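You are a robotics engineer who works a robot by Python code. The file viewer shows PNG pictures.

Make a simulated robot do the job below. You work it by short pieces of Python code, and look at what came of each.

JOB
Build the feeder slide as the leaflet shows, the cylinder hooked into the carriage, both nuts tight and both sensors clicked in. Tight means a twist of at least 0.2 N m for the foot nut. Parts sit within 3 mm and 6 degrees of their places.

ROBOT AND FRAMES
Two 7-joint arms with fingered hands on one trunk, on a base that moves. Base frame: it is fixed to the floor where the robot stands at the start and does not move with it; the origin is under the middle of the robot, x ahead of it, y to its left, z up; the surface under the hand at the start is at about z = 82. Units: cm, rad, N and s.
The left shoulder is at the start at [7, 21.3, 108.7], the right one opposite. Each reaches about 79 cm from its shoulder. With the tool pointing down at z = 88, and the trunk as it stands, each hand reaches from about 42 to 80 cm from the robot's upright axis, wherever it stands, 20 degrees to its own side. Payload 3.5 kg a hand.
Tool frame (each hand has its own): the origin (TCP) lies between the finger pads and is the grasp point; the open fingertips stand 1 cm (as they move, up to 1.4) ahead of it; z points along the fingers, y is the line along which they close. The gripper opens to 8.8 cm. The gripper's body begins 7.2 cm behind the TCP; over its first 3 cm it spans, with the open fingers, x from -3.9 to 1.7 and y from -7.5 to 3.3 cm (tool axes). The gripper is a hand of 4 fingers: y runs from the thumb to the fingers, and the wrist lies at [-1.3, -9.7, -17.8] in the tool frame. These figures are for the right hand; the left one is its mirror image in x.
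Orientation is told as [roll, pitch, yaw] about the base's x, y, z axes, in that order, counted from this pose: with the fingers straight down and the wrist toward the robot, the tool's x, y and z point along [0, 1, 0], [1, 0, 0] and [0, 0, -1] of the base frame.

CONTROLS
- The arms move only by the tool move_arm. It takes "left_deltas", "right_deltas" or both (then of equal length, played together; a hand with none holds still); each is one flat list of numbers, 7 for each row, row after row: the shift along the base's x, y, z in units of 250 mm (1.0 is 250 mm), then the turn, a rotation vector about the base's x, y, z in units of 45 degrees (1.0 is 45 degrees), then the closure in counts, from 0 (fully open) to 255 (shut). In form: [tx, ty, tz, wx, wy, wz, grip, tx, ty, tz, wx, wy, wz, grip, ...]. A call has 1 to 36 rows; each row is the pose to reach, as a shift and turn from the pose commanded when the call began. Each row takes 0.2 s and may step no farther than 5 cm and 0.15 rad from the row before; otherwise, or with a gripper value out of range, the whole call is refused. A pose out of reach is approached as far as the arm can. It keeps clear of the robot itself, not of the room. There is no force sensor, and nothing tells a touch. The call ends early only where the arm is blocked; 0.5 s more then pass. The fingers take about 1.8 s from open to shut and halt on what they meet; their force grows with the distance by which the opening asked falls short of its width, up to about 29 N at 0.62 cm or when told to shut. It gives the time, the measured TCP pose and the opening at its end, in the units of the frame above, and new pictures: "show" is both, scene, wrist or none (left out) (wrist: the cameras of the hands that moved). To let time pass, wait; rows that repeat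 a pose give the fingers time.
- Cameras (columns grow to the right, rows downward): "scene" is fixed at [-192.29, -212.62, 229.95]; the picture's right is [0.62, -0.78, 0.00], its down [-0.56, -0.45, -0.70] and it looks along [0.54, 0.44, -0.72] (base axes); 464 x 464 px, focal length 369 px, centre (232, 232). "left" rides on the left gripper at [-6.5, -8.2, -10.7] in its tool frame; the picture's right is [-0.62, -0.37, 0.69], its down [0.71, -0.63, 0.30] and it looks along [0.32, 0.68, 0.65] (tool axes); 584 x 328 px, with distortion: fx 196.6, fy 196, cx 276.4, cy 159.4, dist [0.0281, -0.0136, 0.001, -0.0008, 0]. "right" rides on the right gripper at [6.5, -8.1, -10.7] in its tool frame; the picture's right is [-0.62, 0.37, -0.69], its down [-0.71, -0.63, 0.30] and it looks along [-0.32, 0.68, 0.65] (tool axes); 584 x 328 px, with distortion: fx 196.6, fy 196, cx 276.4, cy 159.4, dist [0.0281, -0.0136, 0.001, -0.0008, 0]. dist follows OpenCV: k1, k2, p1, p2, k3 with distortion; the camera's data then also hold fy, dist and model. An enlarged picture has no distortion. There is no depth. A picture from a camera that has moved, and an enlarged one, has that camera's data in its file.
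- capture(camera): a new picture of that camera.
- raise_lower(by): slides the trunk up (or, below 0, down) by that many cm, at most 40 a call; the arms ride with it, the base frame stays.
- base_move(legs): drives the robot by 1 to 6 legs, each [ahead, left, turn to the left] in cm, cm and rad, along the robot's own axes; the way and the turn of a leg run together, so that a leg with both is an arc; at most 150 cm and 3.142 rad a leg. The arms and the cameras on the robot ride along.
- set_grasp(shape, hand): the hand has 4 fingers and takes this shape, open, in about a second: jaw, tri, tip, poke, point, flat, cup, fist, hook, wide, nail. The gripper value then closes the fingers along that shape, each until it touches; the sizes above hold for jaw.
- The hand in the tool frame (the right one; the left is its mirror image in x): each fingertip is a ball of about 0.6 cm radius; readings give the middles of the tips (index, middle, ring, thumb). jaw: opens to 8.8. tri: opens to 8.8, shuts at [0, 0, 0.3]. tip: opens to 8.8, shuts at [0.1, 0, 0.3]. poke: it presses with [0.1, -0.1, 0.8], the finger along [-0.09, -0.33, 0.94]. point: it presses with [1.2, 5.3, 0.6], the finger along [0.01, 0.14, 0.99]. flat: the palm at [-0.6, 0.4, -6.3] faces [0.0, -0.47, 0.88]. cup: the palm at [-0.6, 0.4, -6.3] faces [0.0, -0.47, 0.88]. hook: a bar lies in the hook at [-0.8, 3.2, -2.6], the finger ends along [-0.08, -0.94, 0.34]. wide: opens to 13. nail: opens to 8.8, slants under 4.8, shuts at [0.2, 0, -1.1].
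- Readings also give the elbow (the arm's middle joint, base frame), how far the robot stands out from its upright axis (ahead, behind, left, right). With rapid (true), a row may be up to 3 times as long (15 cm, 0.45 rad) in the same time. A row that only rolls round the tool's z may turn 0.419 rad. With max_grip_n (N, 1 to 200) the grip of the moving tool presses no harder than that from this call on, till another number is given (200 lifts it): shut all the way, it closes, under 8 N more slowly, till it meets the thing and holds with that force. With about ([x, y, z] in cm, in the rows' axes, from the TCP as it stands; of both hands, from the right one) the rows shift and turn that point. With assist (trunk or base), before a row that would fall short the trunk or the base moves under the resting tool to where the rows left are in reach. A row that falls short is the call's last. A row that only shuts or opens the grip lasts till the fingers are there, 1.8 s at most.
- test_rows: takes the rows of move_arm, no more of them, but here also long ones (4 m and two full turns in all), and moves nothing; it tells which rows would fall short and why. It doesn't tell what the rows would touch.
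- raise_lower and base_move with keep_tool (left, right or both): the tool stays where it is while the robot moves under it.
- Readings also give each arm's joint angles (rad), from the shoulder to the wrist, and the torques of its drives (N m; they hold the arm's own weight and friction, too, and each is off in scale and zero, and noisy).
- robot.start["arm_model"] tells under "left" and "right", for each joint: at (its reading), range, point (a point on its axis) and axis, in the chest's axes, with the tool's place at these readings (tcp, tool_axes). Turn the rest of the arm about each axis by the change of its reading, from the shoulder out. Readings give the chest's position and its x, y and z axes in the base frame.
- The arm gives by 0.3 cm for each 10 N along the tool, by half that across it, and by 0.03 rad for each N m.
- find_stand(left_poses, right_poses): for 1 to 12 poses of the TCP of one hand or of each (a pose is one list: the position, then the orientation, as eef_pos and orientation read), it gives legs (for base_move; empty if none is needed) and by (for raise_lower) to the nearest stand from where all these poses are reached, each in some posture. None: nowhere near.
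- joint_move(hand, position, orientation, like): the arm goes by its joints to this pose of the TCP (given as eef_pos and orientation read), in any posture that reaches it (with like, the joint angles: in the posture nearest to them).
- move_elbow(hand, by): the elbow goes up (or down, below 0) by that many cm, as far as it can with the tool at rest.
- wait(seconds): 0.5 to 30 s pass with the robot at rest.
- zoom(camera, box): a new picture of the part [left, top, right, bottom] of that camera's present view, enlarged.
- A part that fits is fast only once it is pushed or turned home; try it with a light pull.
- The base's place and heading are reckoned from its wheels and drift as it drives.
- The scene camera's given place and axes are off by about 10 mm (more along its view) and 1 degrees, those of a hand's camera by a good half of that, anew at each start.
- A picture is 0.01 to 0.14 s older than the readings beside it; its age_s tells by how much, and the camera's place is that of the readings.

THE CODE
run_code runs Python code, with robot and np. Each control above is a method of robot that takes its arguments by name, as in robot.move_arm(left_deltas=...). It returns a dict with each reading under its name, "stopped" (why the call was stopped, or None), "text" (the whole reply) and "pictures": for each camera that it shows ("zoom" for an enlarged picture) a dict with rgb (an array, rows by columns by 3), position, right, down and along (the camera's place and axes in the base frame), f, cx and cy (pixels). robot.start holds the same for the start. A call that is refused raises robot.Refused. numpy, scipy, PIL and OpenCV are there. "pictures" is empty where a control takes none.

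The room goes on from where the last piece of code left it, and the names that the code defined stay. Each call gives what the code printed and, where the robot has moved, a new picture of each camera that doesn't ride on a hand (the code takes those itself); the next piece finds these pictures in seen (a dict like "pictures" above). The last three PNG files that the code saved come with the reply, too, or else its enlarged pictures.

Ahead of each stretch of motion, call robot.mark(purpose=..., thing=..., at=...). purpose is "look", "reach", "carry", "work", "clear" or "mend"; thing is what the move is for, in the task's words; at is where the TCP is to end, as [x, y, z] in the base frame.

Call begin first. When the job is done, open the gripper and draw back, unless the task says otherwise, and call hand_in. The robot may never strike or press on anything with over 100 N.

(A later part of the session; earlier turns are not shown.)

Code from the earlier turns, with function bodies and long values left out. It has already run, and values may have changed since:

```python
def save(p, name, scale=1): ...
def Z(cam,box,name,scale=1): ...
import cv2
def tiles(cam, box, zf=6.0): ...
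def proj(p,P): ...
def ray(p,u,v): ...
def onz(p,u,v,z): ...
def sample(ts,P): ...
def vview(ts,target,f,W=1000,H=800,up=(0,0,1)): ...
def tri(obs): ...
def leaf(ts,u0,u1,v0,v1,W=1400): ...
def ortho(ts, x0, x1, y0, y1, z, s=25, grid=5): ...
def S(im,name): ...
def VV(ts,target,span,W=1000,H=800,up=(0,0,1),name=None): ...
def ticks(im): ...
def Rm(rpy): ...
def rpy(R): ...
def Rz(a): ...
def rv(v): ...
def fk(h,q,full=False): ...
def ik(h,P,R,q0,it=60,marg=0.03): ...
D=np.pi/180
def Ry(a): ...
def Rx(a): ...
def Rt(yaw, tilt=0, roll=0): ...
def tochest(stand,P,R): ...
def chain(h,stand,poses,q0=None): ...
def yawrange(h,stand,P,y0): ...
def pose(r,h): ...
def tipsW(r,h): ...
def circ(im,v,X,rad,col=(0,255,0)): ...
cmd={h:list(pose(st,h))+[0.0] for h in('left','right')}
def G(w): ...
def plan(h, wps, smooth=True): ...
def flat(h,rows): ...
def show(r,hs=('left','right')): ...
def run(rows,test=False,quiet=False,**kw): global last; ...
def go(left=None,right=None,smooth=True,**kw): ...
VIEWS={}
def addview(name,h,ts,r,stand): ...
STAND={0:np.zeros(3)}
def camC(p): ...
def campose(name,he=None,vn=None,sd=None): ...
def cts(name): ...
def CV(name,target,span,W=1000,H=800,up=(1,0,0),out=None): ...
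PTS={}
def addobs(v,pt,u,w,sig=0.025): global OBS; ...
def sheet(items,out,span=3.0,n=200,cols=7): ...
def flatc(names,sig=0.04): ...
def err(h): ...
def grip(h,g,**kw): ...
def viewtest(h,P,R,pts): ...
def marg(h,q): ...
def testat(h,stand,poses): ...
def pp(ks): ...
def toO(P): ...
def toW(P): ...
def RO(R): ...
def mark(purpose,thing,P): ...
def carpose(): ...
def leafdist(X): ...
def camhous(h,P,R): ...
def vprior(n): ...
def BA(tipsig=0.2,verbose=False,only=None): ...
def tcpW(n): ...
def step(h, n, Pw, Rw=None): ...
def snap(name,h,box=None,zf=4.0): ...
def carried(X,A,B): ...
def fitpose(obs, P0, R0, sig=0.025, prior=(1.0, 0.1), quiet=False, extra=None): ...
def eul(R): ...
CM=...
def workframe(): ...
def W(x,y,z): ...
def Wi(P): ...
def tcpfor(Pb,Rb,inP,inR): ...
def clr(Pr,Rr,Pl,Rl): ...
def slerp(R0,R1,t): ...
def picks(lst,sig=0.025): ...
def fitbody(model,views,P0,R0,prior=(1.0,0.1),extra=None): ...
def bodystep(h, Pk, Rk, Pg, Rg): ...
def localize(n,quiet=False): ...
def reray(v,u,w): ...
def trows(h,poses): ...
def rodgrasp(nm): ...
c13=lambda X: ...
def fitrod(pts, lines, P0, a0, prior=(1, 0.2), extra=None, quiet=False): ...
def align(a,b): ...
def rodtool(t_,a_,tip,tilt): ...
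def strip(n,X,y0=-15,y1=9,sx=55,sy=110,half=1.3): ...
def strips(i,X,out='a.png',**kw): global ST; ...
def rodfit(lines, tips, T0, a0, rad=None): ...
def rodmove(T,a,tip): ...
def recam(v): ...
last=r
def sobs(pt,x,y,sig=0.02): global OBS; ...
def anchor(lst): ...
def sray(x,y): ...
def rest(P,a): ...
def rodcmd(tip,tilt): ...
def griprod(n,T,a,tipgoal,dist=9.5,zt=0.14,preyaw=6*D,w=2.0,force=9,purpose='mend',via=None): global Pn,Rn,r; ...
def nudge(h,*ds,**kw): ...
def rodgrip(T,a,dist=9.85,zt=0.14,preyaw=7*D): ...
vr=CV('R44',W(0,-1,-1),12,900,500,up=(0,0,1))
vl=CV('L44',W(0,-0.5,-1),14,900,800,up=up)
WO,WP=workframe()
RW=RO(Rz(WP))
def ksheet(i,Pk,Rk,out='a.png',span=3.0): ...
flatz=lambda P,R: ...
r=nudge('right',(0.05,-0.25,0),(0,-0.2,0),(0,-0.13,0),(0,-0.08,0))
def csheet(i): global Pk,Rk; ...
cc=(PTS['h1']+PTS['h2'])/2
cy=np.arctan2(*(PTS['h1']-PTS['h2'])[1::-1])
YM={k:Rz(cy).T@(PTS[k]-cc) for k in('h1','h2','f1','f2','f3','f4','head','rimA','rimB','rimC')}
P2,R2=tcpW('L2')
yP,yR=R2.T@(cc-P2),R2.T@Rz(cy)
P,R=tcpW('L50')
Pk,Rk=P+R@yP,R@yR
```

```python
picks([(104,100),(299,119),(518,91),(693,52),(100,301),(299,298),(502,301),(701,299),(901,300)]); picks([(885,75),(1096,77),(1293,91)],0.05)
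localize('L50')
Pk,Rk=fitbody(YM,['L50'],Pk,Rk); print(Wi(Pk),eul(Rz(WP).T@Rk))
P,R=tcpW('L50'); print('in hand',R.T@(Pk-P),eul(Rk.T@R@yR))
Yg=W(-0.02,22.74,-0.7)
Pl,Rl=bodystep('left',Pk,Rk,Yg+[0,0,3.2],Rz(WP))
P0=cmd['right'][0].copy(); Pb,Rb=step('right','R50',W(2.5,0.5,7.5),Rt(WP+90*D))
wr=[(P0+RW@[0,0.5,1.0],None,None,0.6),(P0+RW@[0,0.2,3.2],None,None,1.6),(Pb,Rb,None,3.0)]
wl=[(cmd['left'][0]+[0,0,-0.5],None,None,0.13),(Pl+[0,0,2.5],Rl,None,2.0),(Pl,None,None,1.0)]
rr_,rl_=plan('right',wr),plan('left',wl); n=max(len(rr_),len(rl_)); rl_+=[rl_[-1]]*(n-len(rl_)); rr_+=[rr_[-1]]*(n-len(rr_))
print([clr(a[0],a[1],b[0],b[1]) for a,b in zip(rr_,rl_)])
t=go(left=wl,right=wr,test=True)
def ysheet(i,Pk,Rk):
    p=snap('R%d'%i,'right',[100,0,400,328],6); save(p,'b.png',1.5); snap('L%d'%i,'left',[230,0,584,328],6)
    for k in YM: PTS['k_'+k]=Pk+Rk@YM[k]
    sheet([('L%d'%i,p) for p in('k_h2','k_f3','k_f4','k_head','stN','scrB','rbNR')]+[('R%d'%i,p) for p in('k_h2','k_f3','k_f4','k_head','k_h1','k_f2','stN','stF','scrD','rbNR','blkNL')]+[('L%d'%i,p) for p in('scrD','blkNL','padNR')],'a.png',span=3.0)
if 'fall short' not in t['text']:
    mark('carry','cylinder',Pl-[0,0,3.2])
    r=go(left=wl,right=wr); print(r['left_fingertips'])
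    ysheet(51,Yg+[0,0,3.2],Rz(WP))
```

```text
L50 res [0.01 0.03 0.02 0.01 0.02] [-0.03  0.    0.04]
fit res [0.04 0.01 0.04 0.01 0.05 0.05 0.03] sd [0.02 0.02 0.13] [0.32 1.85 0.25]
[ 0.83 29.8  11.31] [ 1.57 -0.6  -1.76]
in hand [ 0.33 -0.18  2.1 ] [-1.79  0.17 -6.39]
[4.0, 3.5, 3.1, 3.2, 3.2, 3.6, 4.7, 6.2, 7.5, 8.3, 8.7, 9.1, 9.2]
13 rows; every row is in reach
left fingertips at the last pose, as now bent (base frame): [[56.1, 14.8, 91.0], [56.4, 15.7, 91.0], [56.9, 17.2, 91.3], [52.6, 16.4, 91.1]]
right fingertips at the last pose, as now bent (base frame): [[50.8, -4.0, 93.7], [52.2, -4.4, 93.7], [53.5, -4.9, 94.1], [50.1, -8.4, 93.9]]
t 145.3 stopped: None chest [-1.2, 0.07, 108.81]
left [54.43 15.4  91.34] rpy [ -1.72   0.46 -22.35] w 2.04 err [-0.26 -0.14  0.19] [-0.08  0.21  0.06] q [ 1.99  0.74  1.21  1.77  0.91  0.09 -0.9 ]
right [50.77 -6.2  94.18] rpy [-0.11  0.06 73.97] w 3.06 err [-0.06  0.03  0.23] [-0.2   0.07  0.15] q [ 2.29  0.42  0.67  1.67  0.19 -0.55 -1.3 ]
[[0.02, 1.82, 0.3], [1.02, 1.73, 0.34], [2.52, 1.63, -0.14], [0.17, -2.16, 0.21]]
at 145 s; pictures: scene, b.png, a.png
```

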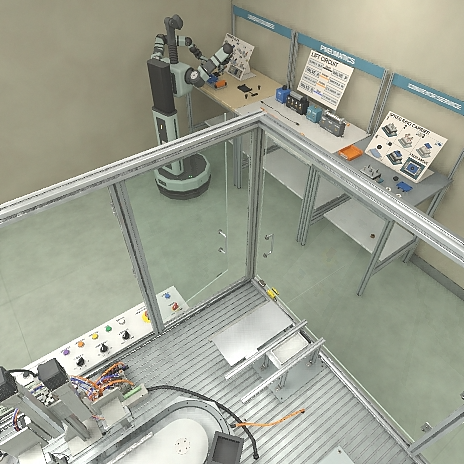

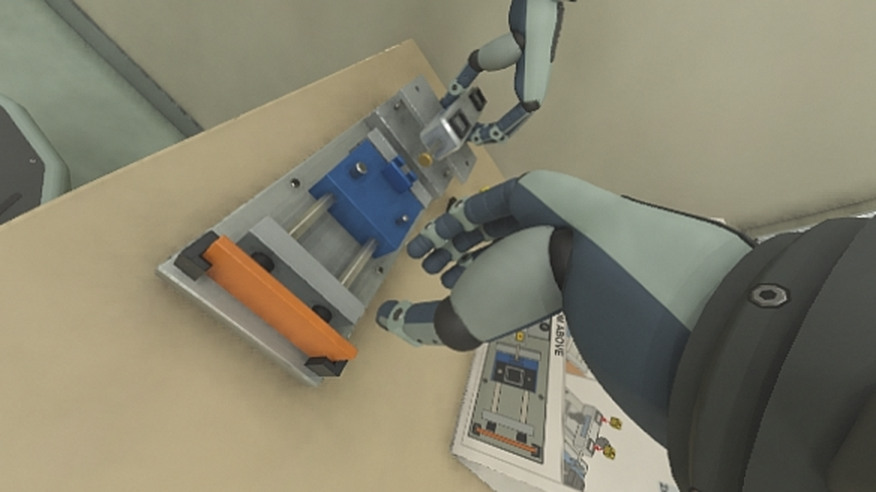

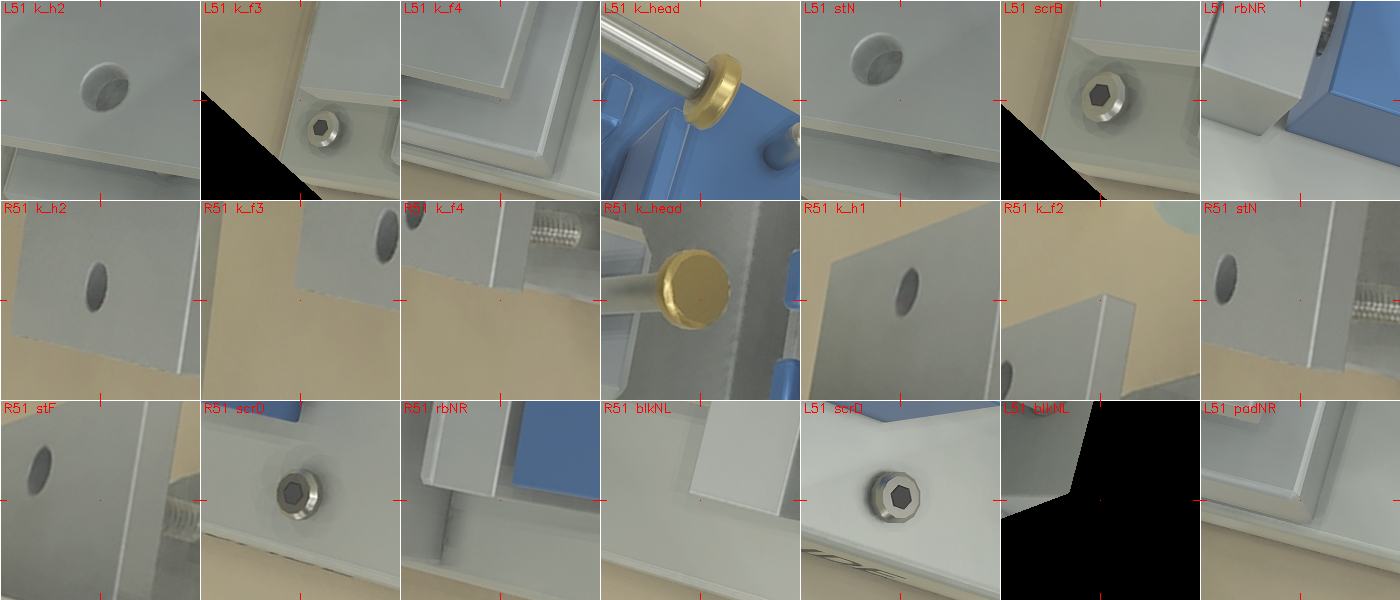

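```python
picks([(104,87),(300,89),(505,88),(713,92),(1100,95),(1302,97),(901,497),(97,287),(296,286),(491,287),(693,289),(907,292),(1104,295),(293,493),(495,495),(691,493)])
localize('L51');localize('R51')
Pk,Rk=fitbody(YM,['L51','R51'],Yg+[0,0,3.2],Rz(WP)); print(Wi(Pk),eul(Rz(WP).T@Rk))
for k in('h1','h2','head'): print(k,Wi(Pk+Rk@YM[k]))
sheet([('R51',p) for p in('scrC','blkTL','rbFR','postTR','scrB','padFR')]+[('L51',p) for p in('rbFR','scrC')],'a.png',span=3.0,cols=8,n=170)
```

```text
L51 res [0.01 0.01 0.01] [-0.05  0.03 -0.02]
R51 res [0.01 0.01 0.02] [-0.1  -0.13 -0.01]
fit res [0.02 0.05 0.02 0.04 0.04 0.01 0.02 0.01 0.01 0.04] sd [0.01 0.02 0.02] [0.14 0.14 0.11]
[ 0.08 22.66  2.48] [-0.74  1.11 -0.29]
h1 [ 4.9  22.63  2.38]
h2 [-4.73 22.68  2.58]
head [ 0.08 13.04  4.2 ]
at 145 s; pictures: a.png
```

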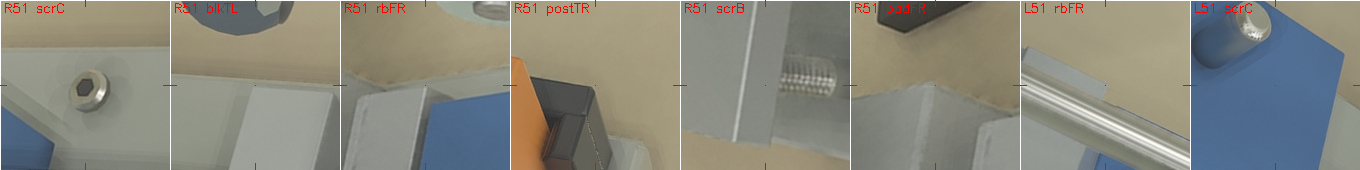

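```python
picks([(85,88),(254,87),(426,87),(593,86)]); localize('R51')
Pk,Rk=fitbody(YM,['L51','R51'],Pk,Rk); print(Wi(Pk),eul(Rz(WP).T@Rk))
Yg=W(-0.03,22.74,-0.7)
Pl,Rl=bodystep('left',Pk,Rk,Yg+[0,0,2.6],Rz(WP))
r=go(left=[(Pl+[0,0,0.3],Rl,None,0.5),(Pl,None,None,0.5)],smooth=False); print(r['left_fingertips'])
def ysheet(i,Pk,Rk):
    p=snap('R%d'%i,'right',[100,0,400,328],6); snap('L%d'%i,'left',[230,0,584,328],6)
    for k in YM: PTS['k_'+k]=Pk+Rk@YM[k]
    sheet([('L%d'%i,p) for p in('k_h2','k_f3','k_f4','k_head','scrB','rbNR','scrD')]+[('R%d'%i,p) for p in('k_h2','k_head','k_h1','k_f2','scrD','rbNR','rbFR')],'a.png',span=3.0)
ysheet(52,Yg+[0,0,2.6],Rz(WP))
```

```text
R51 res [0.01 0.01 0.01 0.02 0.01 0.01 0.01] [-0.11 -0.17  0.05]
fit res [0.01 0.05 0.01 0.03 0.03 0.01 0.02 0.01 0.01 0.03] sd [0.01 0.02 0.02] [0.14 0.14 0.11]
[ 0.09 22.65  2.51] [-0.69  1.03 -0.29]
t 146.1 stopped: None chest [-1.19, 0.07, 108.81]
left [54.37 15.5  90.73] rpy [ -0.86  -0.63 -21.72] w 2.04 err [-0.19 -0.15  0.19] [-0.08  0.05  0.4 ] q [ 1.98  0.75  1.2   1.8   0.89  0.13 -0.9 ]
[[0.02, 1.82, 0.3], [1.02, 1.73, 0.34], [2.52, 1.63, -0.14], [0.17, -2.16, 0.21]]
at 146 s; pictures: scene, a.png
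```

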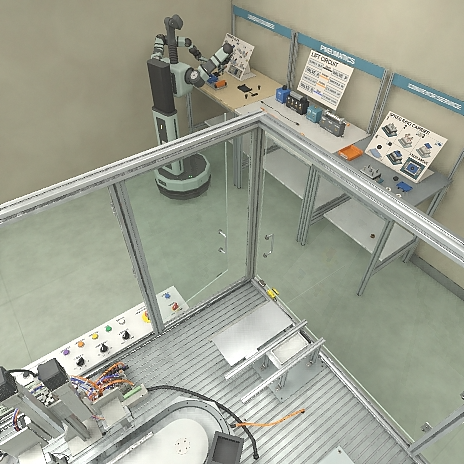

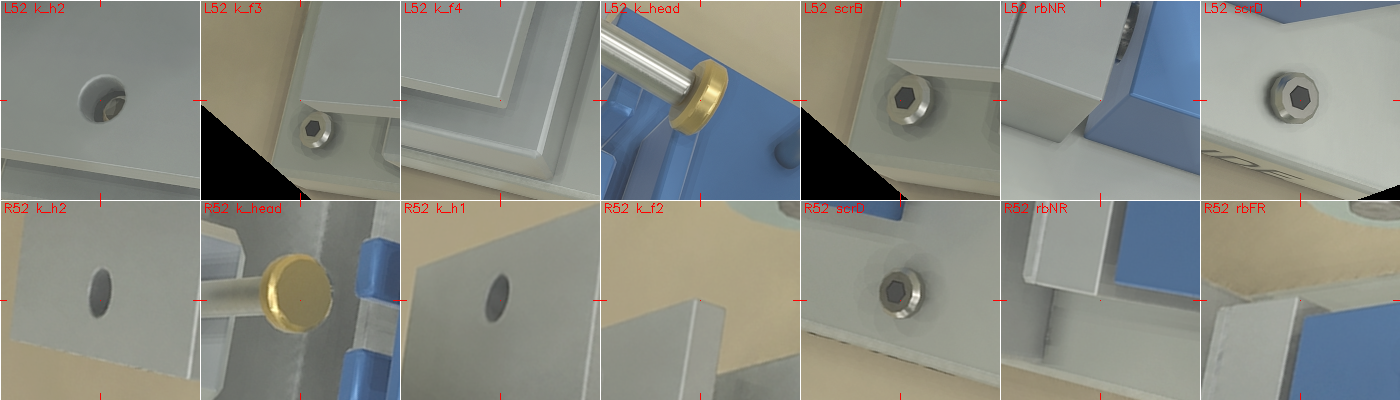

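```python
r=nudge('left',*[(0,0,-d) for d in(0.2,0.25,0.3,0.25)])
snap('R53','right',[100,0,400,328],6); snap('L53','left',[230,0,584,328],6)
ims=[CV('L53',W(-4.8,22.74,1),5,450,450)['rgb'],CV('L53',W(0,13.1,1.8),6,450,450)['rgb'],CV('R53',W(0,18,1.5),16,450,450)['rgb']]
S(np.hstack(ims),'a.png')
```

```text
t 147.3 stopped: None chest [-1.19, 0.07, 108.81]
left [54.26 15.4  89.76] rpy [ -0.92  -0.52 -21.77] w 2.04 err [-0.3  -0.25  0.22] [-0.1   0.18  0.34] q [ 1.96  0.75  1.19  1.8   0.87  0.15 -0.9 ]
[[0.02, 1.82, 0.3], [1.02, 1.73, 0.34], [2.52, 1.63, -0.14], [0.17, -2.16, 0.21]] 2.04
at 147 s; pictures: scene, a.png
```

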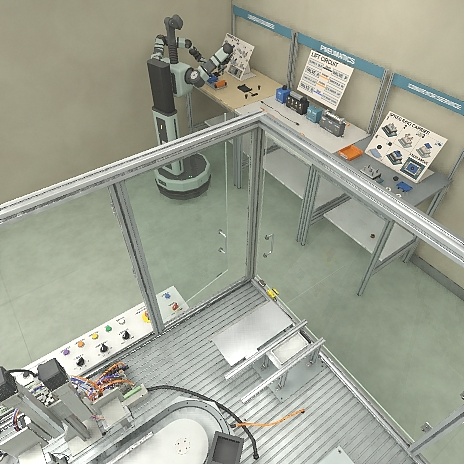

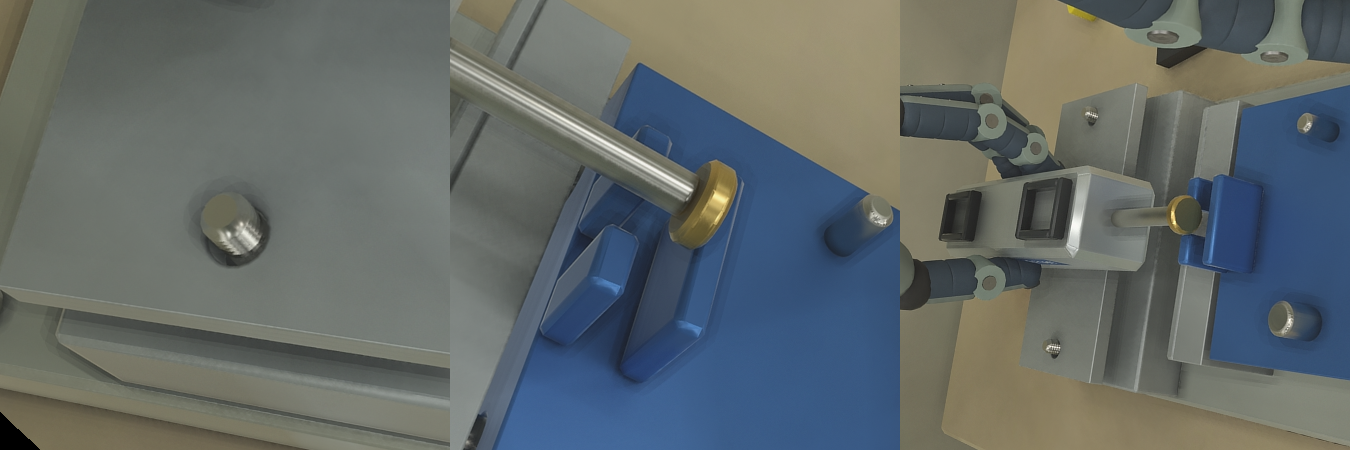

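```python
r=nudge('left',*[(0,0,-d) for d in(0.2,0.25,0.35,0.4,0.3,0.15,0.07)])
snap('R54','right',[100,0,400,328],6); snap('L54','left',[230,0,584,328],6)
ims=[CV('L54',W(-4.8,21.5,-0.7),7,450,450)['rgb'],CV('L54',W(0,13.1,1.2),6,450,450)['rgb'],CV('R54',W(0,18,1),16,450,450)['rgb']]
S(np.hstack(ims),'b.png'); ysheet(54,Yg,Rz(WP))
```

```text
t 148.9 stopped: None chest [-1.3, 0.06, 108.9]
left [54.41 15.36 88.33] rpy [ -0.86  -0.74 -21.83] w 2.05 err [-0.15 -0.29  0.51] [-0.13 -0.05  0.29] q [ 1.9   0.75  1.21  1.79  0.85  0.19 -0.93]
[[-0.03, 1.65, 0.24], [1.02, 1.73, 0.34], [2.52, 1.63, -0.14], [0.17, -2.16, 0.21]] 2.05
at 149 s; pictures: scene, b.png, a.png
```

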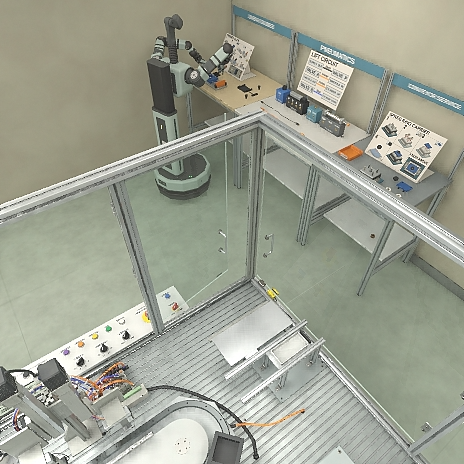

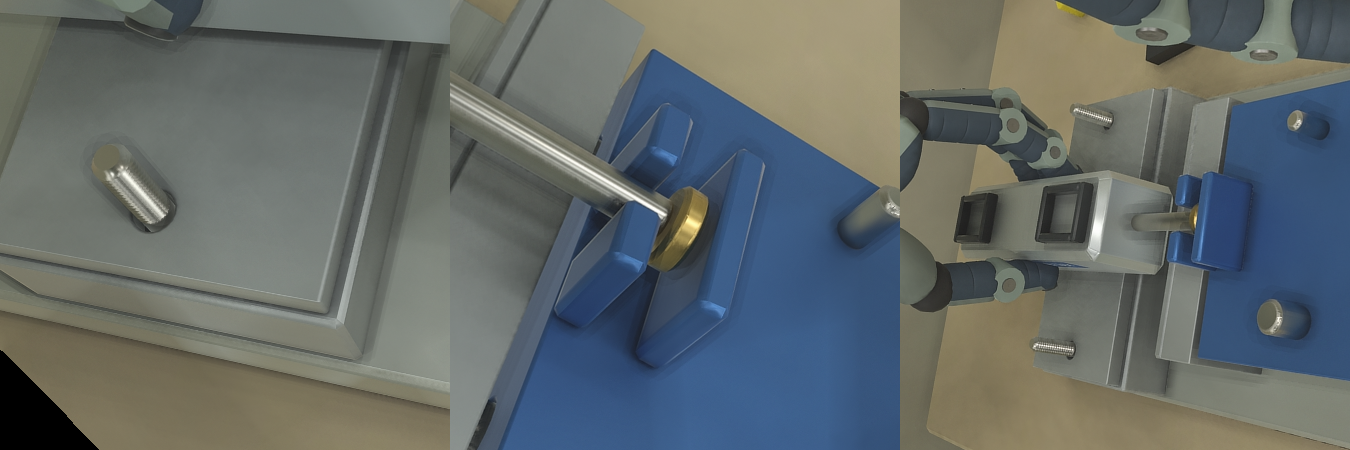

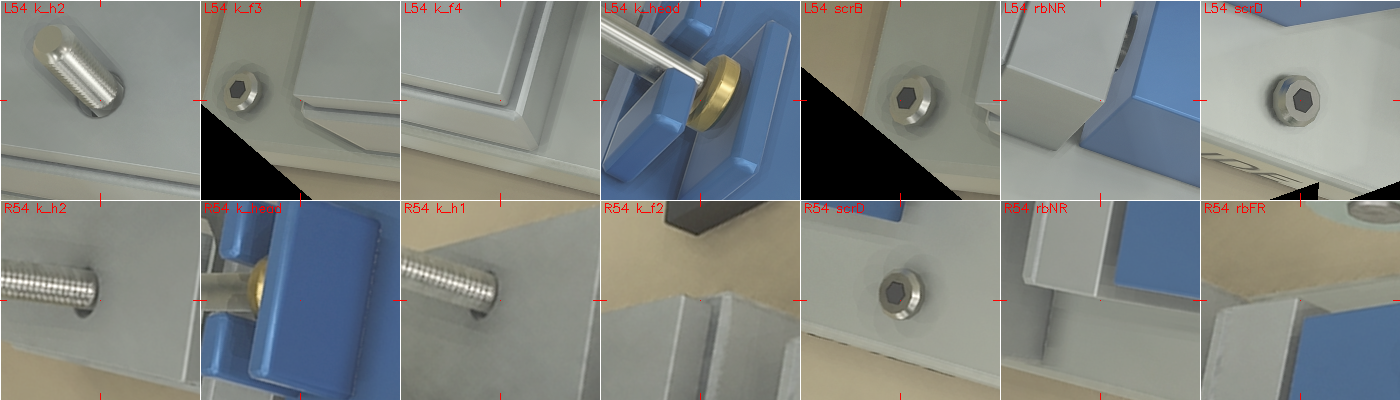

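```python
picks([(101,94),(294,95),(501,103),(712,92),(906,97),(1100,101),(1303,99),(85,297),(483,294),(682,295),(896,293),(1098,296),(1298,299)])
localize('L54');localize('R54')
Pk,Rk=fitbody(YM,['L54','R54'],Yg,Rz(WP)); print(Wi(Pk),eul(Rz(WP).T@Rk))
for k in YM: print(k,Wi(Pk+Rk@YM[k]),end='; ')
print(last['left_joint torques'])
ims=[CV('R54',W(-4.5,19.7,-1),5,650,500,up=(0,0,1))['rgb'],CV('R54',W(4.5,19.7,-1),5,650,500,up=(0,0,1))['rgb']]
im2=[CV('L54',W(-5,19.7,-1),4,650,500,up=(0,0,1))['rgb'],CV('L54',W(-5.7,25,-1),4,650,500,up=(0,0,1))['rgb']]
S(np.vstack([np.hstack(ims),np.hstack(im2)]),'a.png')
```

```text
L54 res [0.02 0.04 0.02] [-0.03  0.05  0.05]
R54 res [0.03 0.01 0.02] [-0.09 -0.1   0.04]
fit res [0.04 0.04 0.09 0.04 0.01 0.02 0.01] sd [0.01 0.02 0.02] [0.33 0.18 0.2 ]
[-0.08 22.71 -0.42] [-0.27 -0.25 -0.07]
h1 [ 4.74 22.7  -0.4 ]; h2 [-4.89 22.71 -0.43]; f1 [ 5.71 25.63 -0.41]; f2 [ 5.71 19.71 -0.39]; f3 [-5.86 25.64 -0.49]; f4 [-5.86 19.69 -0.46]; head [-0.08 13.08  1.22]; rimA [ 0.85 17.62  3.27]; rimB [-1.02 17.62  2.97]; rimC [-1.02 20.24  2.93]; [11.87, -2.28, 5.4, -1.23, -0.84, 0.18, 0.24]
at 149 s; pictures: a.png
```

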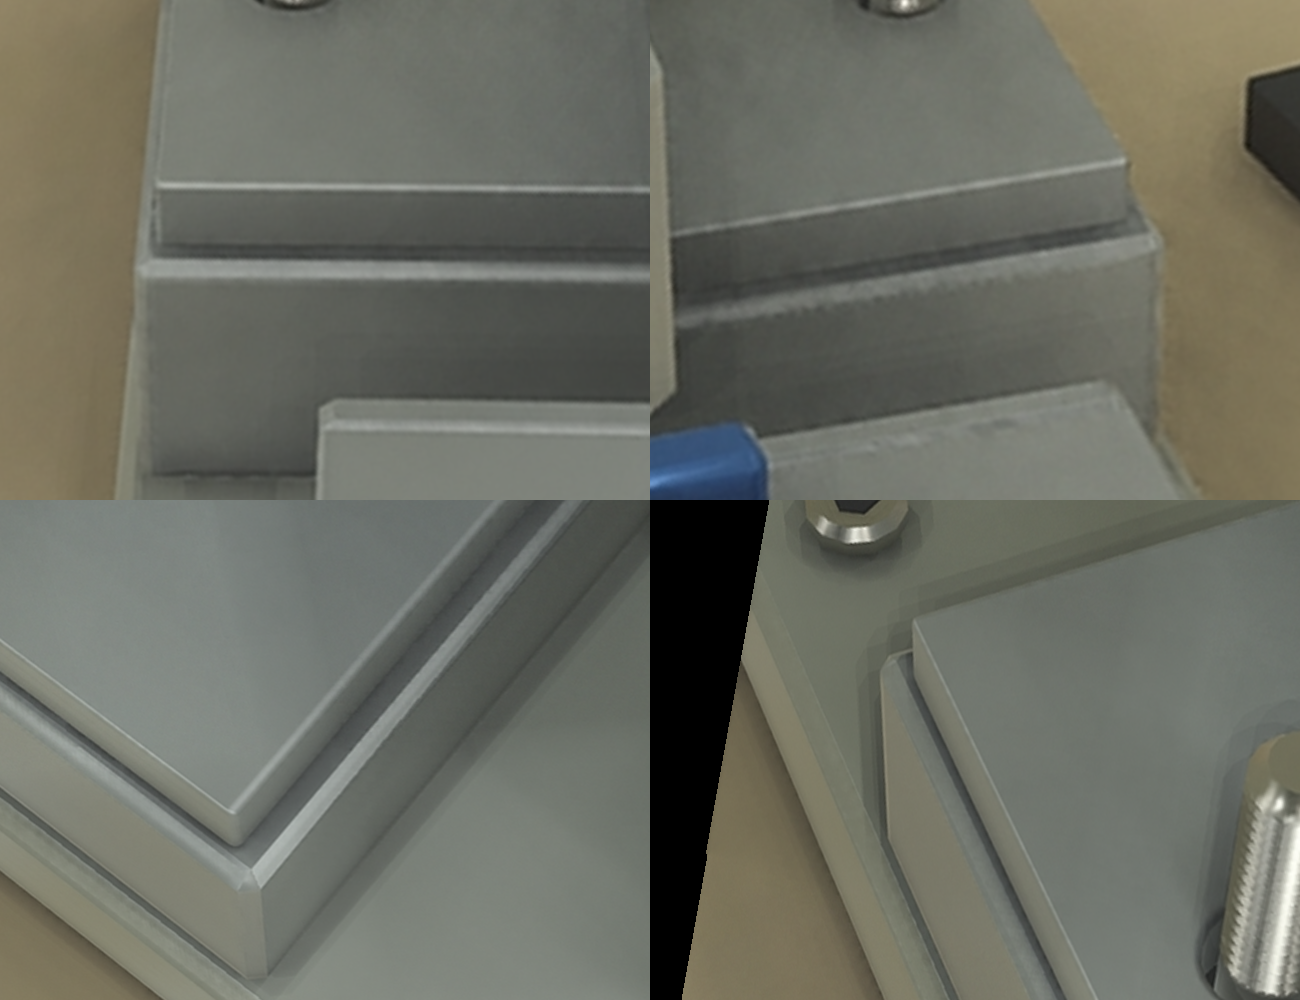

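```python
p=VIEWS['R9']['raw']
for u,v_ in((2,95),(107,167)): X=onz(p,u,v_,0); print('wall foot',X,Wi(X))
p=VIEWS['L49']['raw']; print('table corner',Wi(onz(VIEWS['R9']['raw'],254,87,82)))
sN,sF=PTS['stN'].copy(),PTS['stF'].copy(); print(sN,sF)
for stand in [(12,8,12*D,108.7),(12,10,12*D,108.7),(14,10,15*D,108.7),(12,8,20*D,108.7),(15,12,10*D,108.7),(13,8,15*D,113)]:
    o=chain('right',stand,[([66.6,-36,85],Rt(10*D))])
    ol=chain('left',stand,[([66,34,104],Rt(-55*D)),([66,12.5,84],Rt(-7*D)),([51,3.4,89],Rt(-106*D)),([72,23,83.2],Rt(15*D)),([57,29,83.2],Rt(-10*D)),([55.6,19.6,91],Rt(-16*D)),([53.5,12.2,91],Rt(-16*D))])
    print(np.array(stand),yawrange('right',stand,sN+[0,0,1.5],65*D),yawrange('right',stand,sF+[0,0,1.5],65*D),round(o[0][1],2),np.array([x[1] for x in ol]),np.array([x[0][3] for x in ol]))
```

```text
wall foot [-36.6  76.7   0. ] [-104.41   56.25  -86.63]
wall foot [14.65 62.33  0.  ] [-51.17  56.53 -86.63]
table corner [-12.3   48.44  -4.63]
[49.92 17.08 87.95] [59.12 14.44 87.95]
[ 12.     8.     0.21 108.7 ] [-35, 215] [-55, 245] 0.0 [0. 0. 0. 0. 0. 0. 0.] [1.28 1.54 1.63 1.28 2.09 2.14 2.12]
[ 12.    10.     0.21 108.7 ] [-55, 215] [-65, 245] 0.0 [0. 0. 0. 0. 0. 0. 0.] [1.31 1.5  1.59 1.25 2.09 2.12 2.08]
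[ 14.    10.     0.26 108.7 ] [-65, 215] [-75, 235] 0.0 [0. 0. 0. 0. 0. 0. 0.] [1.36 1.54 1.62 1.3  2.12 2.15 2.11]
[ 12.     8.     0.35 108.7 ] [-85, 225] [-85, 245] 0.0 [0. 0. 0. 0. 0. 0. 0.] [1.08 1.37 1.47 1.05 1.96 2.01 2.  ]
[ 15.    12.     0.17 108.7 ] [-55, 215] [-75, 225] 0.0 [0. 0. 0. 0. 0. 0. 0.] [1.54 1.64 1.71 1.45 2.24 2.24 2.17]
[ 13.     8.     0.26 113.  ] [-35, 215] [-65, 235] 0.0 [0. 0. 0. 0. 0. 0. 0.] [1.34 1.48 1.6  1.21 2.03 2.12 2.1 ]
at 149 s; pictures: none, as the robot has not moved
```

```python
print(last['left_elbow'],Wi(last['left_elbow']),last['right_elbow'],last['robot x, y, heading'])
def elbowW(h,stand,q):
    pts=fk(h,q,True)[2]; return Wi(Rz(stand[2])@pts[3]+[stand[0],stand[1],stand[3]])
qL=np.array(last['left_joint angles'])
for stand in [(12,5,15*D,108.7),(11,3,18*D,108.7),(12,2,20*D,108.7),(12,6,12*D,108.7)]:
    ol=chain('left',stand,[(W(6,36,18),Rt(-55*D)),([66,12.5,84],Rt(-7*D)),([51,3.4,89],Rt(-106*D)),([72,23,83.2],Rt(15*D)),([55.6,19.6,91],Rt(-16*D)),([57,29,83.2],Rt(-10*D))],qL)
    print(np.array(stand),yawrange('right',stand,sN+[0,0,1.5],65*D),yawrange('right',stand,sF+[0,0,1.5],65*D),np.array([x[1] for x in ol]),np.array([elbowW('left',stand,x[0])[1] for x in ol]))
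```

```text
[27.72, 39.2, 115.65] [-32.25  37.9   29.02] [27.91, -31.66, 125.7] [-1.75, -0.16, 0.004]
[ 12.     5.     0.26 108.7 ] [-25, 235] [-45, 245] [0. 0. 0. 0. 0. 0.] [43.36 36.96 36.83 37.45 45.8  49.87]
[ 11.     3.     0.31 108.7 ] [-25, 235] [-45, 255] [0. 0. 0. 0. 0. 0.] [39.6  35.12 34.68 34.57 44.08 47.51]
[ 12.     2.     0.35 108.7 ] [-25, 245] [-45, 255] [0. 0. 0. 0. 0. 0.] [39.   35.06 34.56 34.5  43.7  46.9 ]
[ 12.     6.     0.21 108.7 ] [-25, 225] [-45, 235] [0. 0. 0. 0. 0. 0.] [45.15 37.81 37.87 38.75 46.59 51.  ]
at 149 s; pictures: none, as the robot has not moved
```

```python
pp(['nutN','nutF'])
SB=np.array([12,2.5,19*D]); s0=np.array(last['robot x, y, heading'])
def premove(Pw,yaw):
    rel=Rz(-SB[2])@(np.array(Pw,float)-[SB[0],SB[1],0]); return Rz(s0[2])@rel+[s0[0],s0[1],0],Rt(yaw-SB[2]+s0[2])
Pl,Rl=premove(W(6,36,18),-55*D)
nut=PTS['nutN']; Rg=Rt(95*D); Pg=nut+[0,0,-0.3]
Pn,Rn=step('right','R54',Pg,Rg)
P0=cmd['left'][0].copy()
wl=[(P0+[0,0,3.5],None,None,1.3),(P0+[0,-1,8],Rt(-35*D),None,2.0),(Pl,Rl,None,2.2,0.1)]
wr=[(Pn+[0,4,8],Rn,None,3.2),(Pn+[0,0,3.0],None,None,1.8)]
t=go(left=wl,right=wr,test=True)
if 'fall short' not in t['text']:
    mark('clear','cylinder',Pl)
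    r=grip('left',G(4.4))
    mark('reach','nut',Pn)
    r=go(left=wl,right=wr)
    r=robot.set_grasp(shape='tri',hand='right'); last=r; cmd['right'][2]=0
    snap('R55','right',[0,0,400,328],5); p=snap('L55','left',[230,0,584,328],5); save(p,'b.png',1.5)
    v55=CV('R55',nut+[0,0,-1],7,700,600,up=(0,0,1)); im=v55['rgb'].copy(); circ(im,v55,nut,0.1,(255,0,0)); circ(im,v55,nut+[0,0,-3.1],0.1,(255,0,0)); S(ticks(im),'a.png')
```

```text
nutN [ 46.59 -37.    85.07]; nutF [ 66.49 -36.01  85.07]
14 rows; every row is in reach
left fingertips at the last pose, as now bent (base frame): [[55.6, 4.5, 104.5], [56.5, 4.7, 104.5], [57.9, 5.3, 104.8], [54.7, 8.2, 104.6]]
right fingertips at the last pose, as now bent (base frame): [[45.9, -35.0, 87.4], [47.3, -34.7, 87.5], [48.7, -34.6, 87.7], [46.8, -39.1, 87.5]]
t 150.9 stopped: None chest [-1.18, 0.01, 108.87]
left [54.32 15.51 88.05] rpy [ -0.86  -0.52 -21.72] w 4.38 err [-0.24 -0.14  0.23] [-0.04  0.16  0.4 ] q [ 1.9   0.75  1.2   1.79  0.85  0.19 -0.93]
[[-0.5, 2.8, 0.34], [0.93, 2.86, 0.3], [2.41, 2.83, -0.01], [-0.02, -2.81, 0.2]]
t 154.7 stopped: None chest [-1.24, -0.17, 108.67]
left [ 55.09   6.11 104.7 ] rpy [ -0.23   0.29 -73.34] w 4.38 err [-0.2  -0.06  0.07] [0.21 0.3  0.43] q [ 2.17  0.38  1.17  1.2   0.87 -0.8  -1.66]
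right [ 46.58 -36.84  87.75] rpy [ 0.   -0.17 95.23] w 3.06 err [-0.14  0.05  0.19] [-0.04 -0.06  0.34] q [ 2.3   0.76  0.08  1.34  0.   -1.2  -2.12]
at 166 s; pictures: scene, b.png, a.png
```

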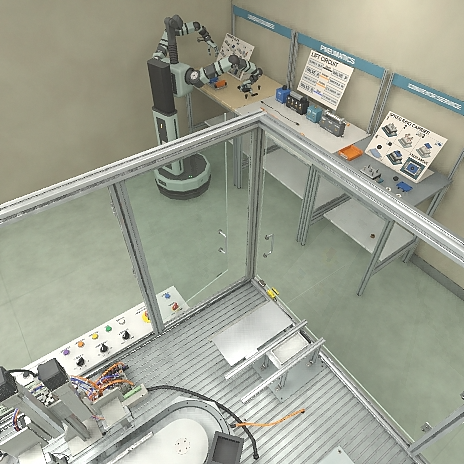

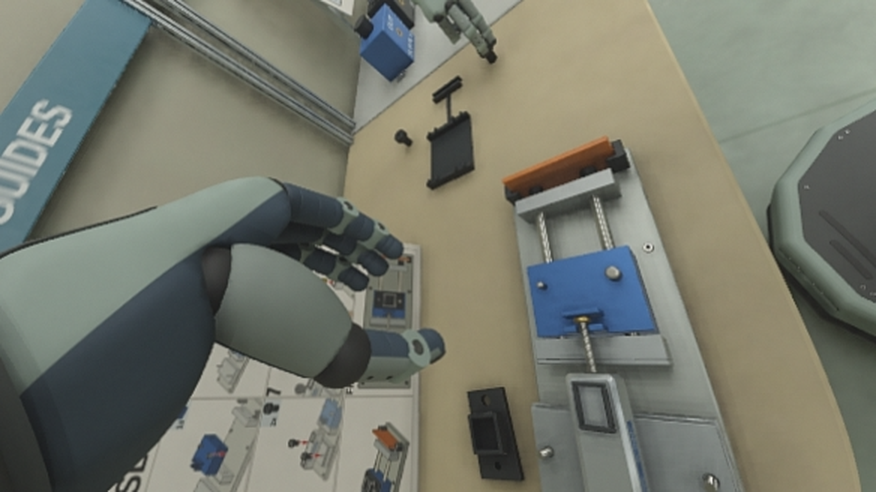

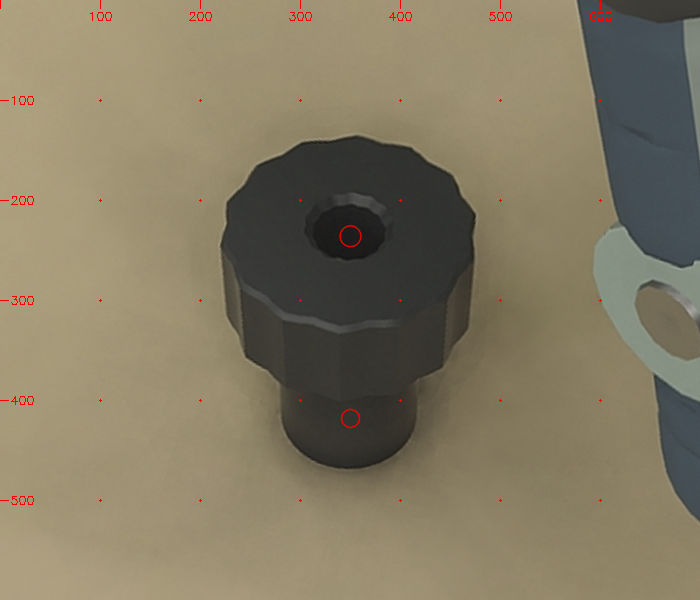

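```python
NH=3.2
nutT=nut+[0,0,0.13]
Pg=nutT+[0,0,-0.25]-Rg@np.array([0,0.0,0])
Pn,Rn=step('right','R55',Pg,Rg)
r=go(right=[(Pn+[0,0,1.5],Rn,G(5.5),1.0),(Pn,None,G(4.0),0.6)])
r=grip('right',255,max_grip_n=12)
snap('R56','right',[150,100,400,328],6)
P0=cmd['right'][0].copy()
Pq,Rq=premove(W(-1,9,11),150*D); print(Pq,rpy(Rq)/D)
wr=[(P0+[0,0,2],None,None,1.0),(P0+[-2,5,8],None,None,2.5),(Pq,Rq,None,3.2)]
t=go(right=wr,test=True)
if 'fall short' not in t['text']:
    mark('carry','nut',toO(sN+[0,0,3]))
    r=go(right=wr); print(r['right_fingertips'],r['right_elbow'],r['left_elbow'])
    snap('R57','right',[150,100,400,328],6)
    ims=[]
    for n in('R56','R57'):
        P,R=tcpW(n); v=CV(n,P+R@[0,0,1.2],7,600,600,up=-R[:,2]); im=v['rgb'].copy()
        for zz in(-0.25,NH-0.25): circ(im,v,P+R@[0,0,zz],0.1,(255,0,0))
        ims.append(im)
    S(ticks(np.hstack(ims)),'a.png')
```

```text
t 169.2 stopped: None chest [-1.24, -0.18, 108.67]
right [ 46.44 -36.99  85.01] rpy [-0.06 -0.17 95.23] w 3.83 err [-0.27 -0.08  0.23] [ 0.1  -0.13  0.49] q [ 2.22  0.77  0.1   1.32 -0.03 -1.16 -2.13]
t 170.5 stopped: None chest [-1.23, -0.18, 108.67]
right [ 46.45 -36.99  85.01] rpy [ 0.   -0.06 95.23] w 1.87 err [-0.26 -0.08  0.23] [-0.02 -0.09  0.49] q [ 2.22  0.77  0.1   1.32 -0.03 -1.17 -2.13]
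[[0.74, 1.24, 0.46], [-0.85, 1.44, 0.3], [-2.08, -0.71, -4.65], [0.01, -1.83, 0.12]]
[ 34.15 -12.02  97.63] [  0.     0.   131.23]
15 rows; every row is in reach
right fingertips at the last pose, as now bent (base frame): [[32.7, -11.6, 97.4], [33.7, -10.5, 97.5], [36.0, -11.1, 102.5], [35.2, -13.4, 97.6]]
t 174.4 stopped: None chest [-1.3, -0.01, 108.81]
right [ 34.03 -12.04  97.88] rpy [  0.23  -0.17 131.21] w 1.54 err [-0.12 -0.02  0.25] [-0.02  0.29 -0.02] q [ 2.64  0.47  0.45  2.01  0.03 -1.09 -2.  ]
[[0.8, 1.15, 0.49], [-0.69, 1.31, 0.3], [-2.09, -0.34, -5.49], [0.09, -1.76, 0.17]] [20.48, -33.51, 131.06] [29.23, 29.68, 124.05]
at 174 s; pictures: scene, a.png
```

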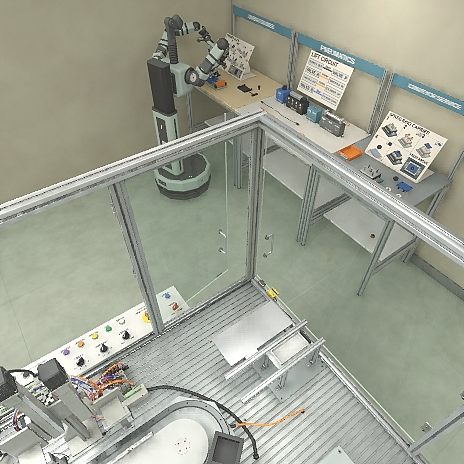

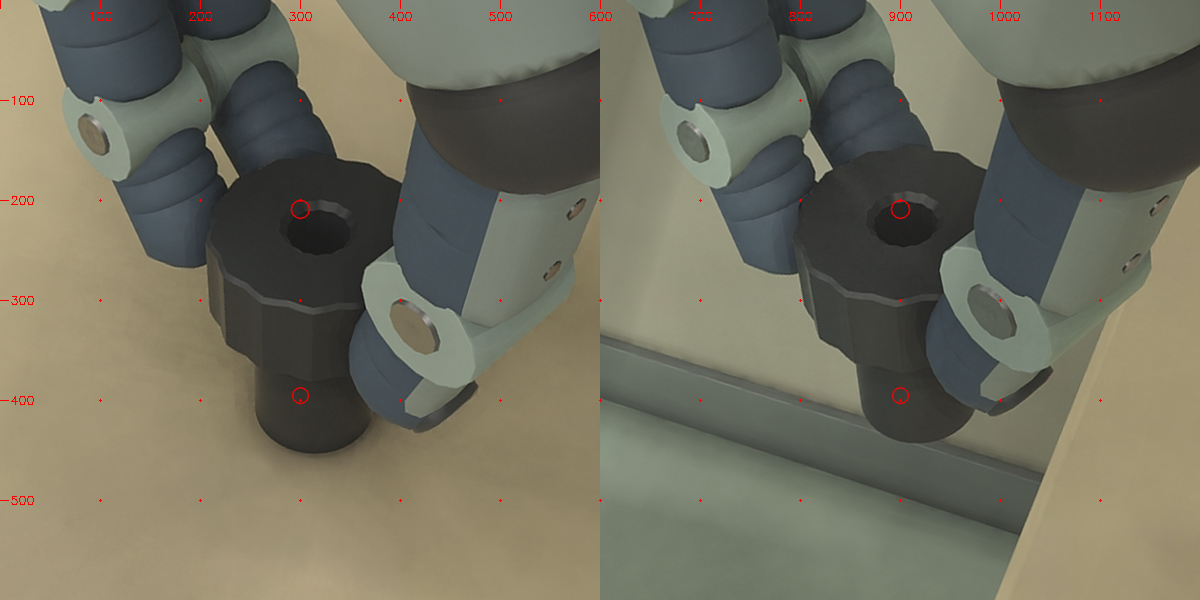

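```python
d=Rz(-s0[2])@np.array([SB[0]-s0[0],SB[1]-s0[1],0]); th=SB[2]-s0[2]
Vm=np.array([[np.sin(th)/th,-(1-np.cos(th))/th],[(1-np.cos(th))/th,np.sin(th)/th]]); leg=list(np.linalg.solve(Vm,d[:2]))+[th]; print(leg)
before={h:pose(last,h) for h in cmd}
r=robot.base_move(legs=[[float(x) for x in leg]]); last=r; print(r['stopped'],r['robot x, y, heading'],r['right_fingertips'],r['right_gripper_width'])
s1=np.array(r['robot x, y, heading']); A=Rz(s1[2]-s0[2])
for h in cmd:
    P,R=pose(r,h); cmd[h][1]=R@before[h][1].T@cmd[h][1]; cmd[h][0]=P-A@np.array([-0.15,-0.04,0.17])
show(r); print(Wi(r['left_elbow']),Wi(r['right_elbow']))
STAND[3]=STAND[2].copy(); CUR=3
p=snap('L58','left',[250,0,584,328],6); save(p,'b.png',1.5); p=snap('R58','right',[0,0,400,328],5); save(p,'c.png',1.5)
sheet([('L58',p) for p in('scrA','scrB','scrD','stN','stF','rbNR','nsB','nsS','blkNL','padNR')]+[('R58',p) for p in('scrD','scrC','stN','stF','rbNR','blkNL','scrB','blkNR')],'a.png',span=5,cols=6)
```

```text
[np.float64(14.063944679437148), np.float64(0.32757650775738384), np.float64(0.32761255787892263)]
None [12.06, 2.31, 0.331] [[0.77, 1.24, 0.45], [-0.89, 1.24, 0.27], [-2.09, -0.34, -5.49], [0.09, -1.76, 0.17]] 1.53
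t 176.5 stopped: None chest [12.37, 2.57, 108.8]
left [ 63.71  26.7  104.78] rpy [ -0.23   0.17 -54.49] w 4.38 err [-0.13 -0.09  0.17] [0.01 0.29 0.43] q [ 2.17  0.38  1.17  1.2   0.87 -0.8  -1.66]
right [49.62  2.77 97.99] rpy [  0.17  -0.11 150.  ] w 1.53 err [-0.13 -0.09  0.17] [-0.11  0.26 -0.02] q [ 2.64  0.47  0.45  2.01  0.03 -1.09 -2.  ]
[-28.4   40.34  37.08] [ -0.14 -16.3   44.47]
at 177 s; pictures: scene, b.png, c.png, a.png
```

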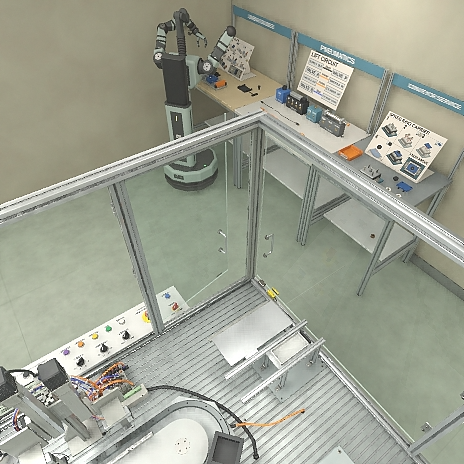

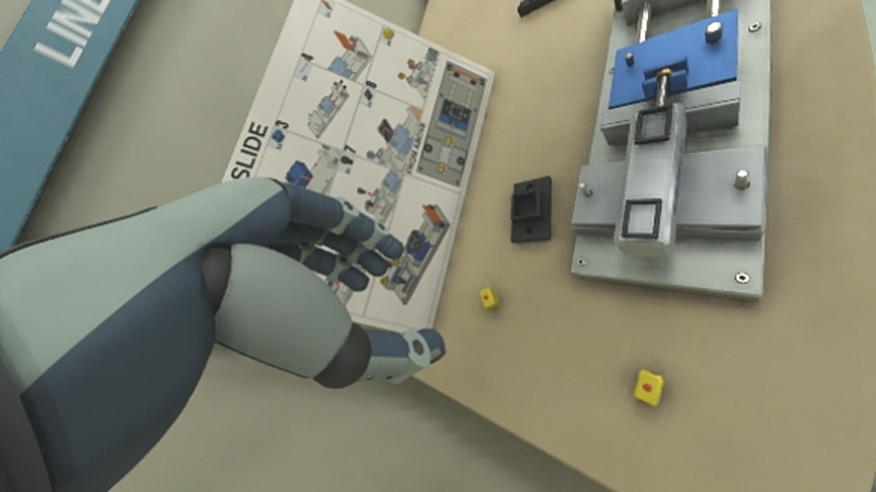

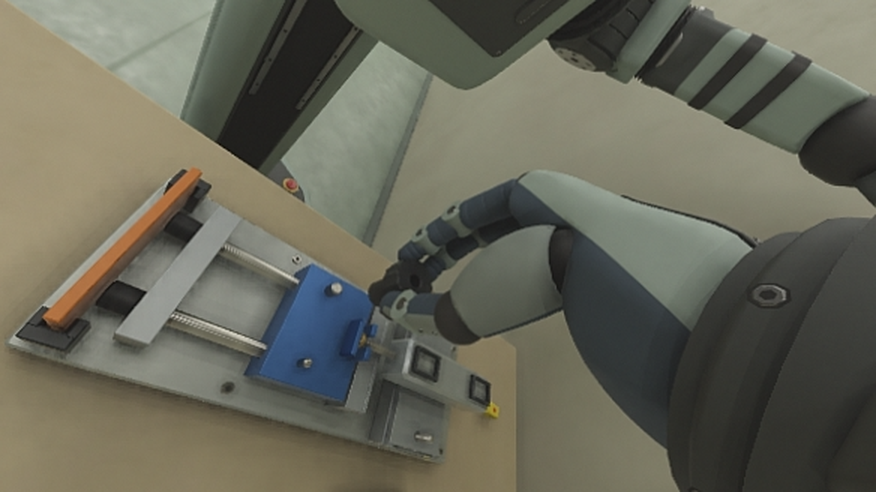

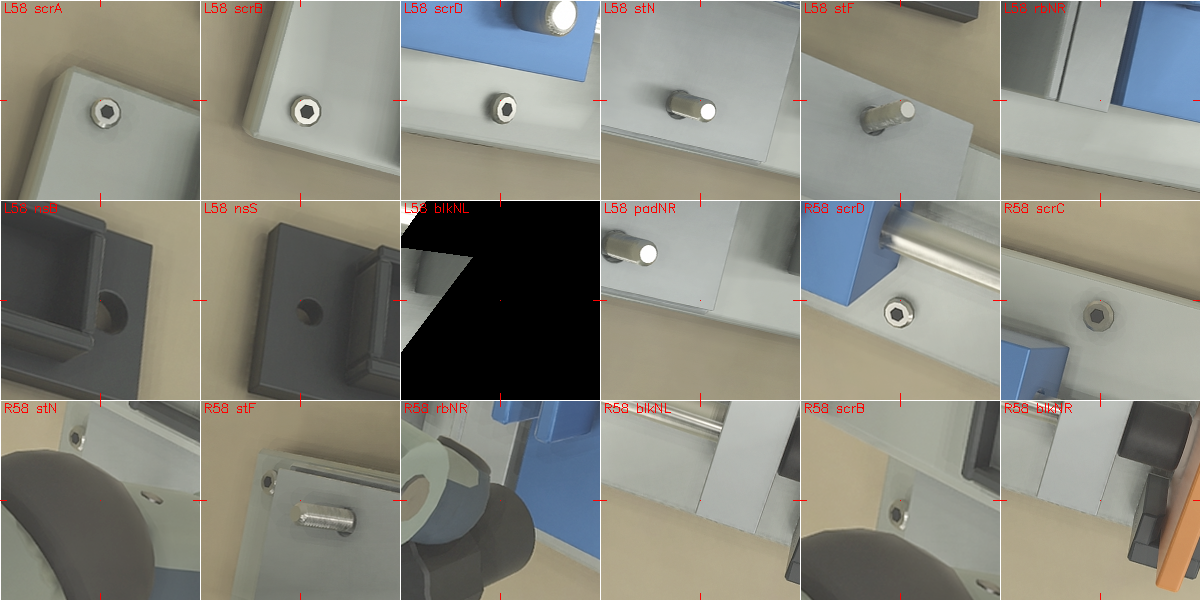

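```python
picks([(107,111),(307,111),(505,109),(708,111),(908,109),(1107,111),(309,312),(897,314),(1097,316),(299,515),(696,513),(898,513),(1096,515)],0.03)
BA(); WO,WP=workframe(); RW=RO(Rz(WP)); sN,sF=PTS['stN'].copy(),PTS['stF'].copy(); print(Wi(sN),Wi(sF))
print(tcpW('R58')[0]-toW(cmd['right'][0]))
Y0=200*D
Rg=Rt(Y0); Pg=sN+[0,0,1.0+NH-0.25]-Rg@np.array([0,-0.2,0])
Pn,Rn=step('right','R58',Pg,Rg)
rows=plan('right',[(Pn+[0,0,2.5],Rn,None,2.5),(Pn,None,None,1.2)])
ext=[(Pn-[0,0,1.5],Rz(-k*20*D)@Rn,255) for k in range(0,12)]
t=run({'right':rows+ext},test=True)
```

```text
cost 156.3 rms 0.028 tipz 0.03 bad [('R16', 'lfBR', 0.08)]
left [0.86 0.11 0.51] [-0.23  0.84 -0.09] sd [0.07 0.04 0.07]
right [-0.4   0.7  -0.45] [-0.17  0.03 -0.16] sd [0.07 0.05 0.06]
stand 1 [0.21 0.01] -0.05
stand 2 [0.08 0.03] -0.09
stand 3 [0.43 0.02] -0.0
[-4.82 22.73  1.33] [ 4.76 22.72  1.32]
[-0.13 -0.12  0.11]
23 rows; every row is in reach
right fingertips at the last pose, as now bent (base frame): [[50.7, 17.3, 90.0], [50.3, 15.9, 90.1], [48.2, 15.2, 95.9], [47.8, 17.7, 90.2]]
at 177 s; pictures: scene
```

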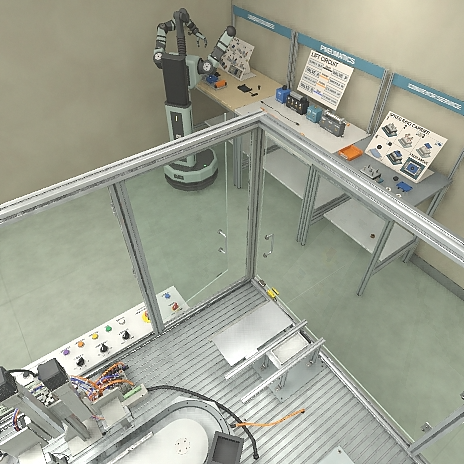

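```python
Y0=178*D
Rg=Rt(Y0); Pg=sN+[0,0,0.9+NH-0.25]-Rg@np.array([0,-0.2,0])
Pn,Rn=step('right','R58',Pg,Rg)
mark('carry','nut',Pn-[0,0,1.2])
r=go(left=[(cmd['left'][0]+RW@[-1,4,2.5],None,None,1.0)],right=[(Pn+[0,-1,2.5],Rn,None,2.5),(Pn,None,None,1.2)]); print(r['right_fingertips'],r['right_gripper_width'],Wi(r['left_elbow']))
def nutlook(i,s,zc=1.5,span=7):
    global vr,vl
    snap('R%d'%i,'right',[130,80,400,328],6); snap('L%d'%i,'left',[330,30,560,220],6)
    vr=CV('R%d'%i,s+[0,0,zc],span,650,750,up=(0,0,1)); vl=CV('L%d'%i,s+[0,0,zc],span,650,750,up=(0,0,1)); ims=[]
    for v in(vr,vl):
        im=((v['rgb']/255.)**0.7*255).astype(np.uint8).copy()
        for z in np.arange(-2,5.1,1.0):
            uv,_=proj(v,s+[0,0,z]); cv2.circle(im,(int(round(uv[0])),int(round(uv[1]))),2 if z==0 else 1,(0,255,0),-1)
        ims.append(im)
    S(ticks(np.hstack(ims)),'a.png')
nutlook(59,sN)
```

```text
t 179.7 stopped: None chest [12.5, 2.74, 109.0]
left [ 63.85  30.93 107.28] rpy [ -0.23   0.17 -54.49] w 4.38 err [-0.13  0.02  0.17] [0.01 0.29 0.43] q [ 2.23  0.35  1.05  1.04  0.87 -0.97 -1.74]
right [49.3  17.22 91.81] rpy [  0.06  -0.06 178.19] w 1.54 err [-0.13  0.    0.11] [-0.28  0.23  0.23] q [ 2.24 -0.04  0.63  1.5  -0.12 -1.25 -2.12]
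[[0.82, 1.2, 0.36], [-0.89, 1.24, 0.27], [-2.09, -0.34, -5.49], [0.09, -1.76, 0.17]] 1.54 [-28.92  39.56  38.33]
at 180 s; pictures: scene, a.png
```

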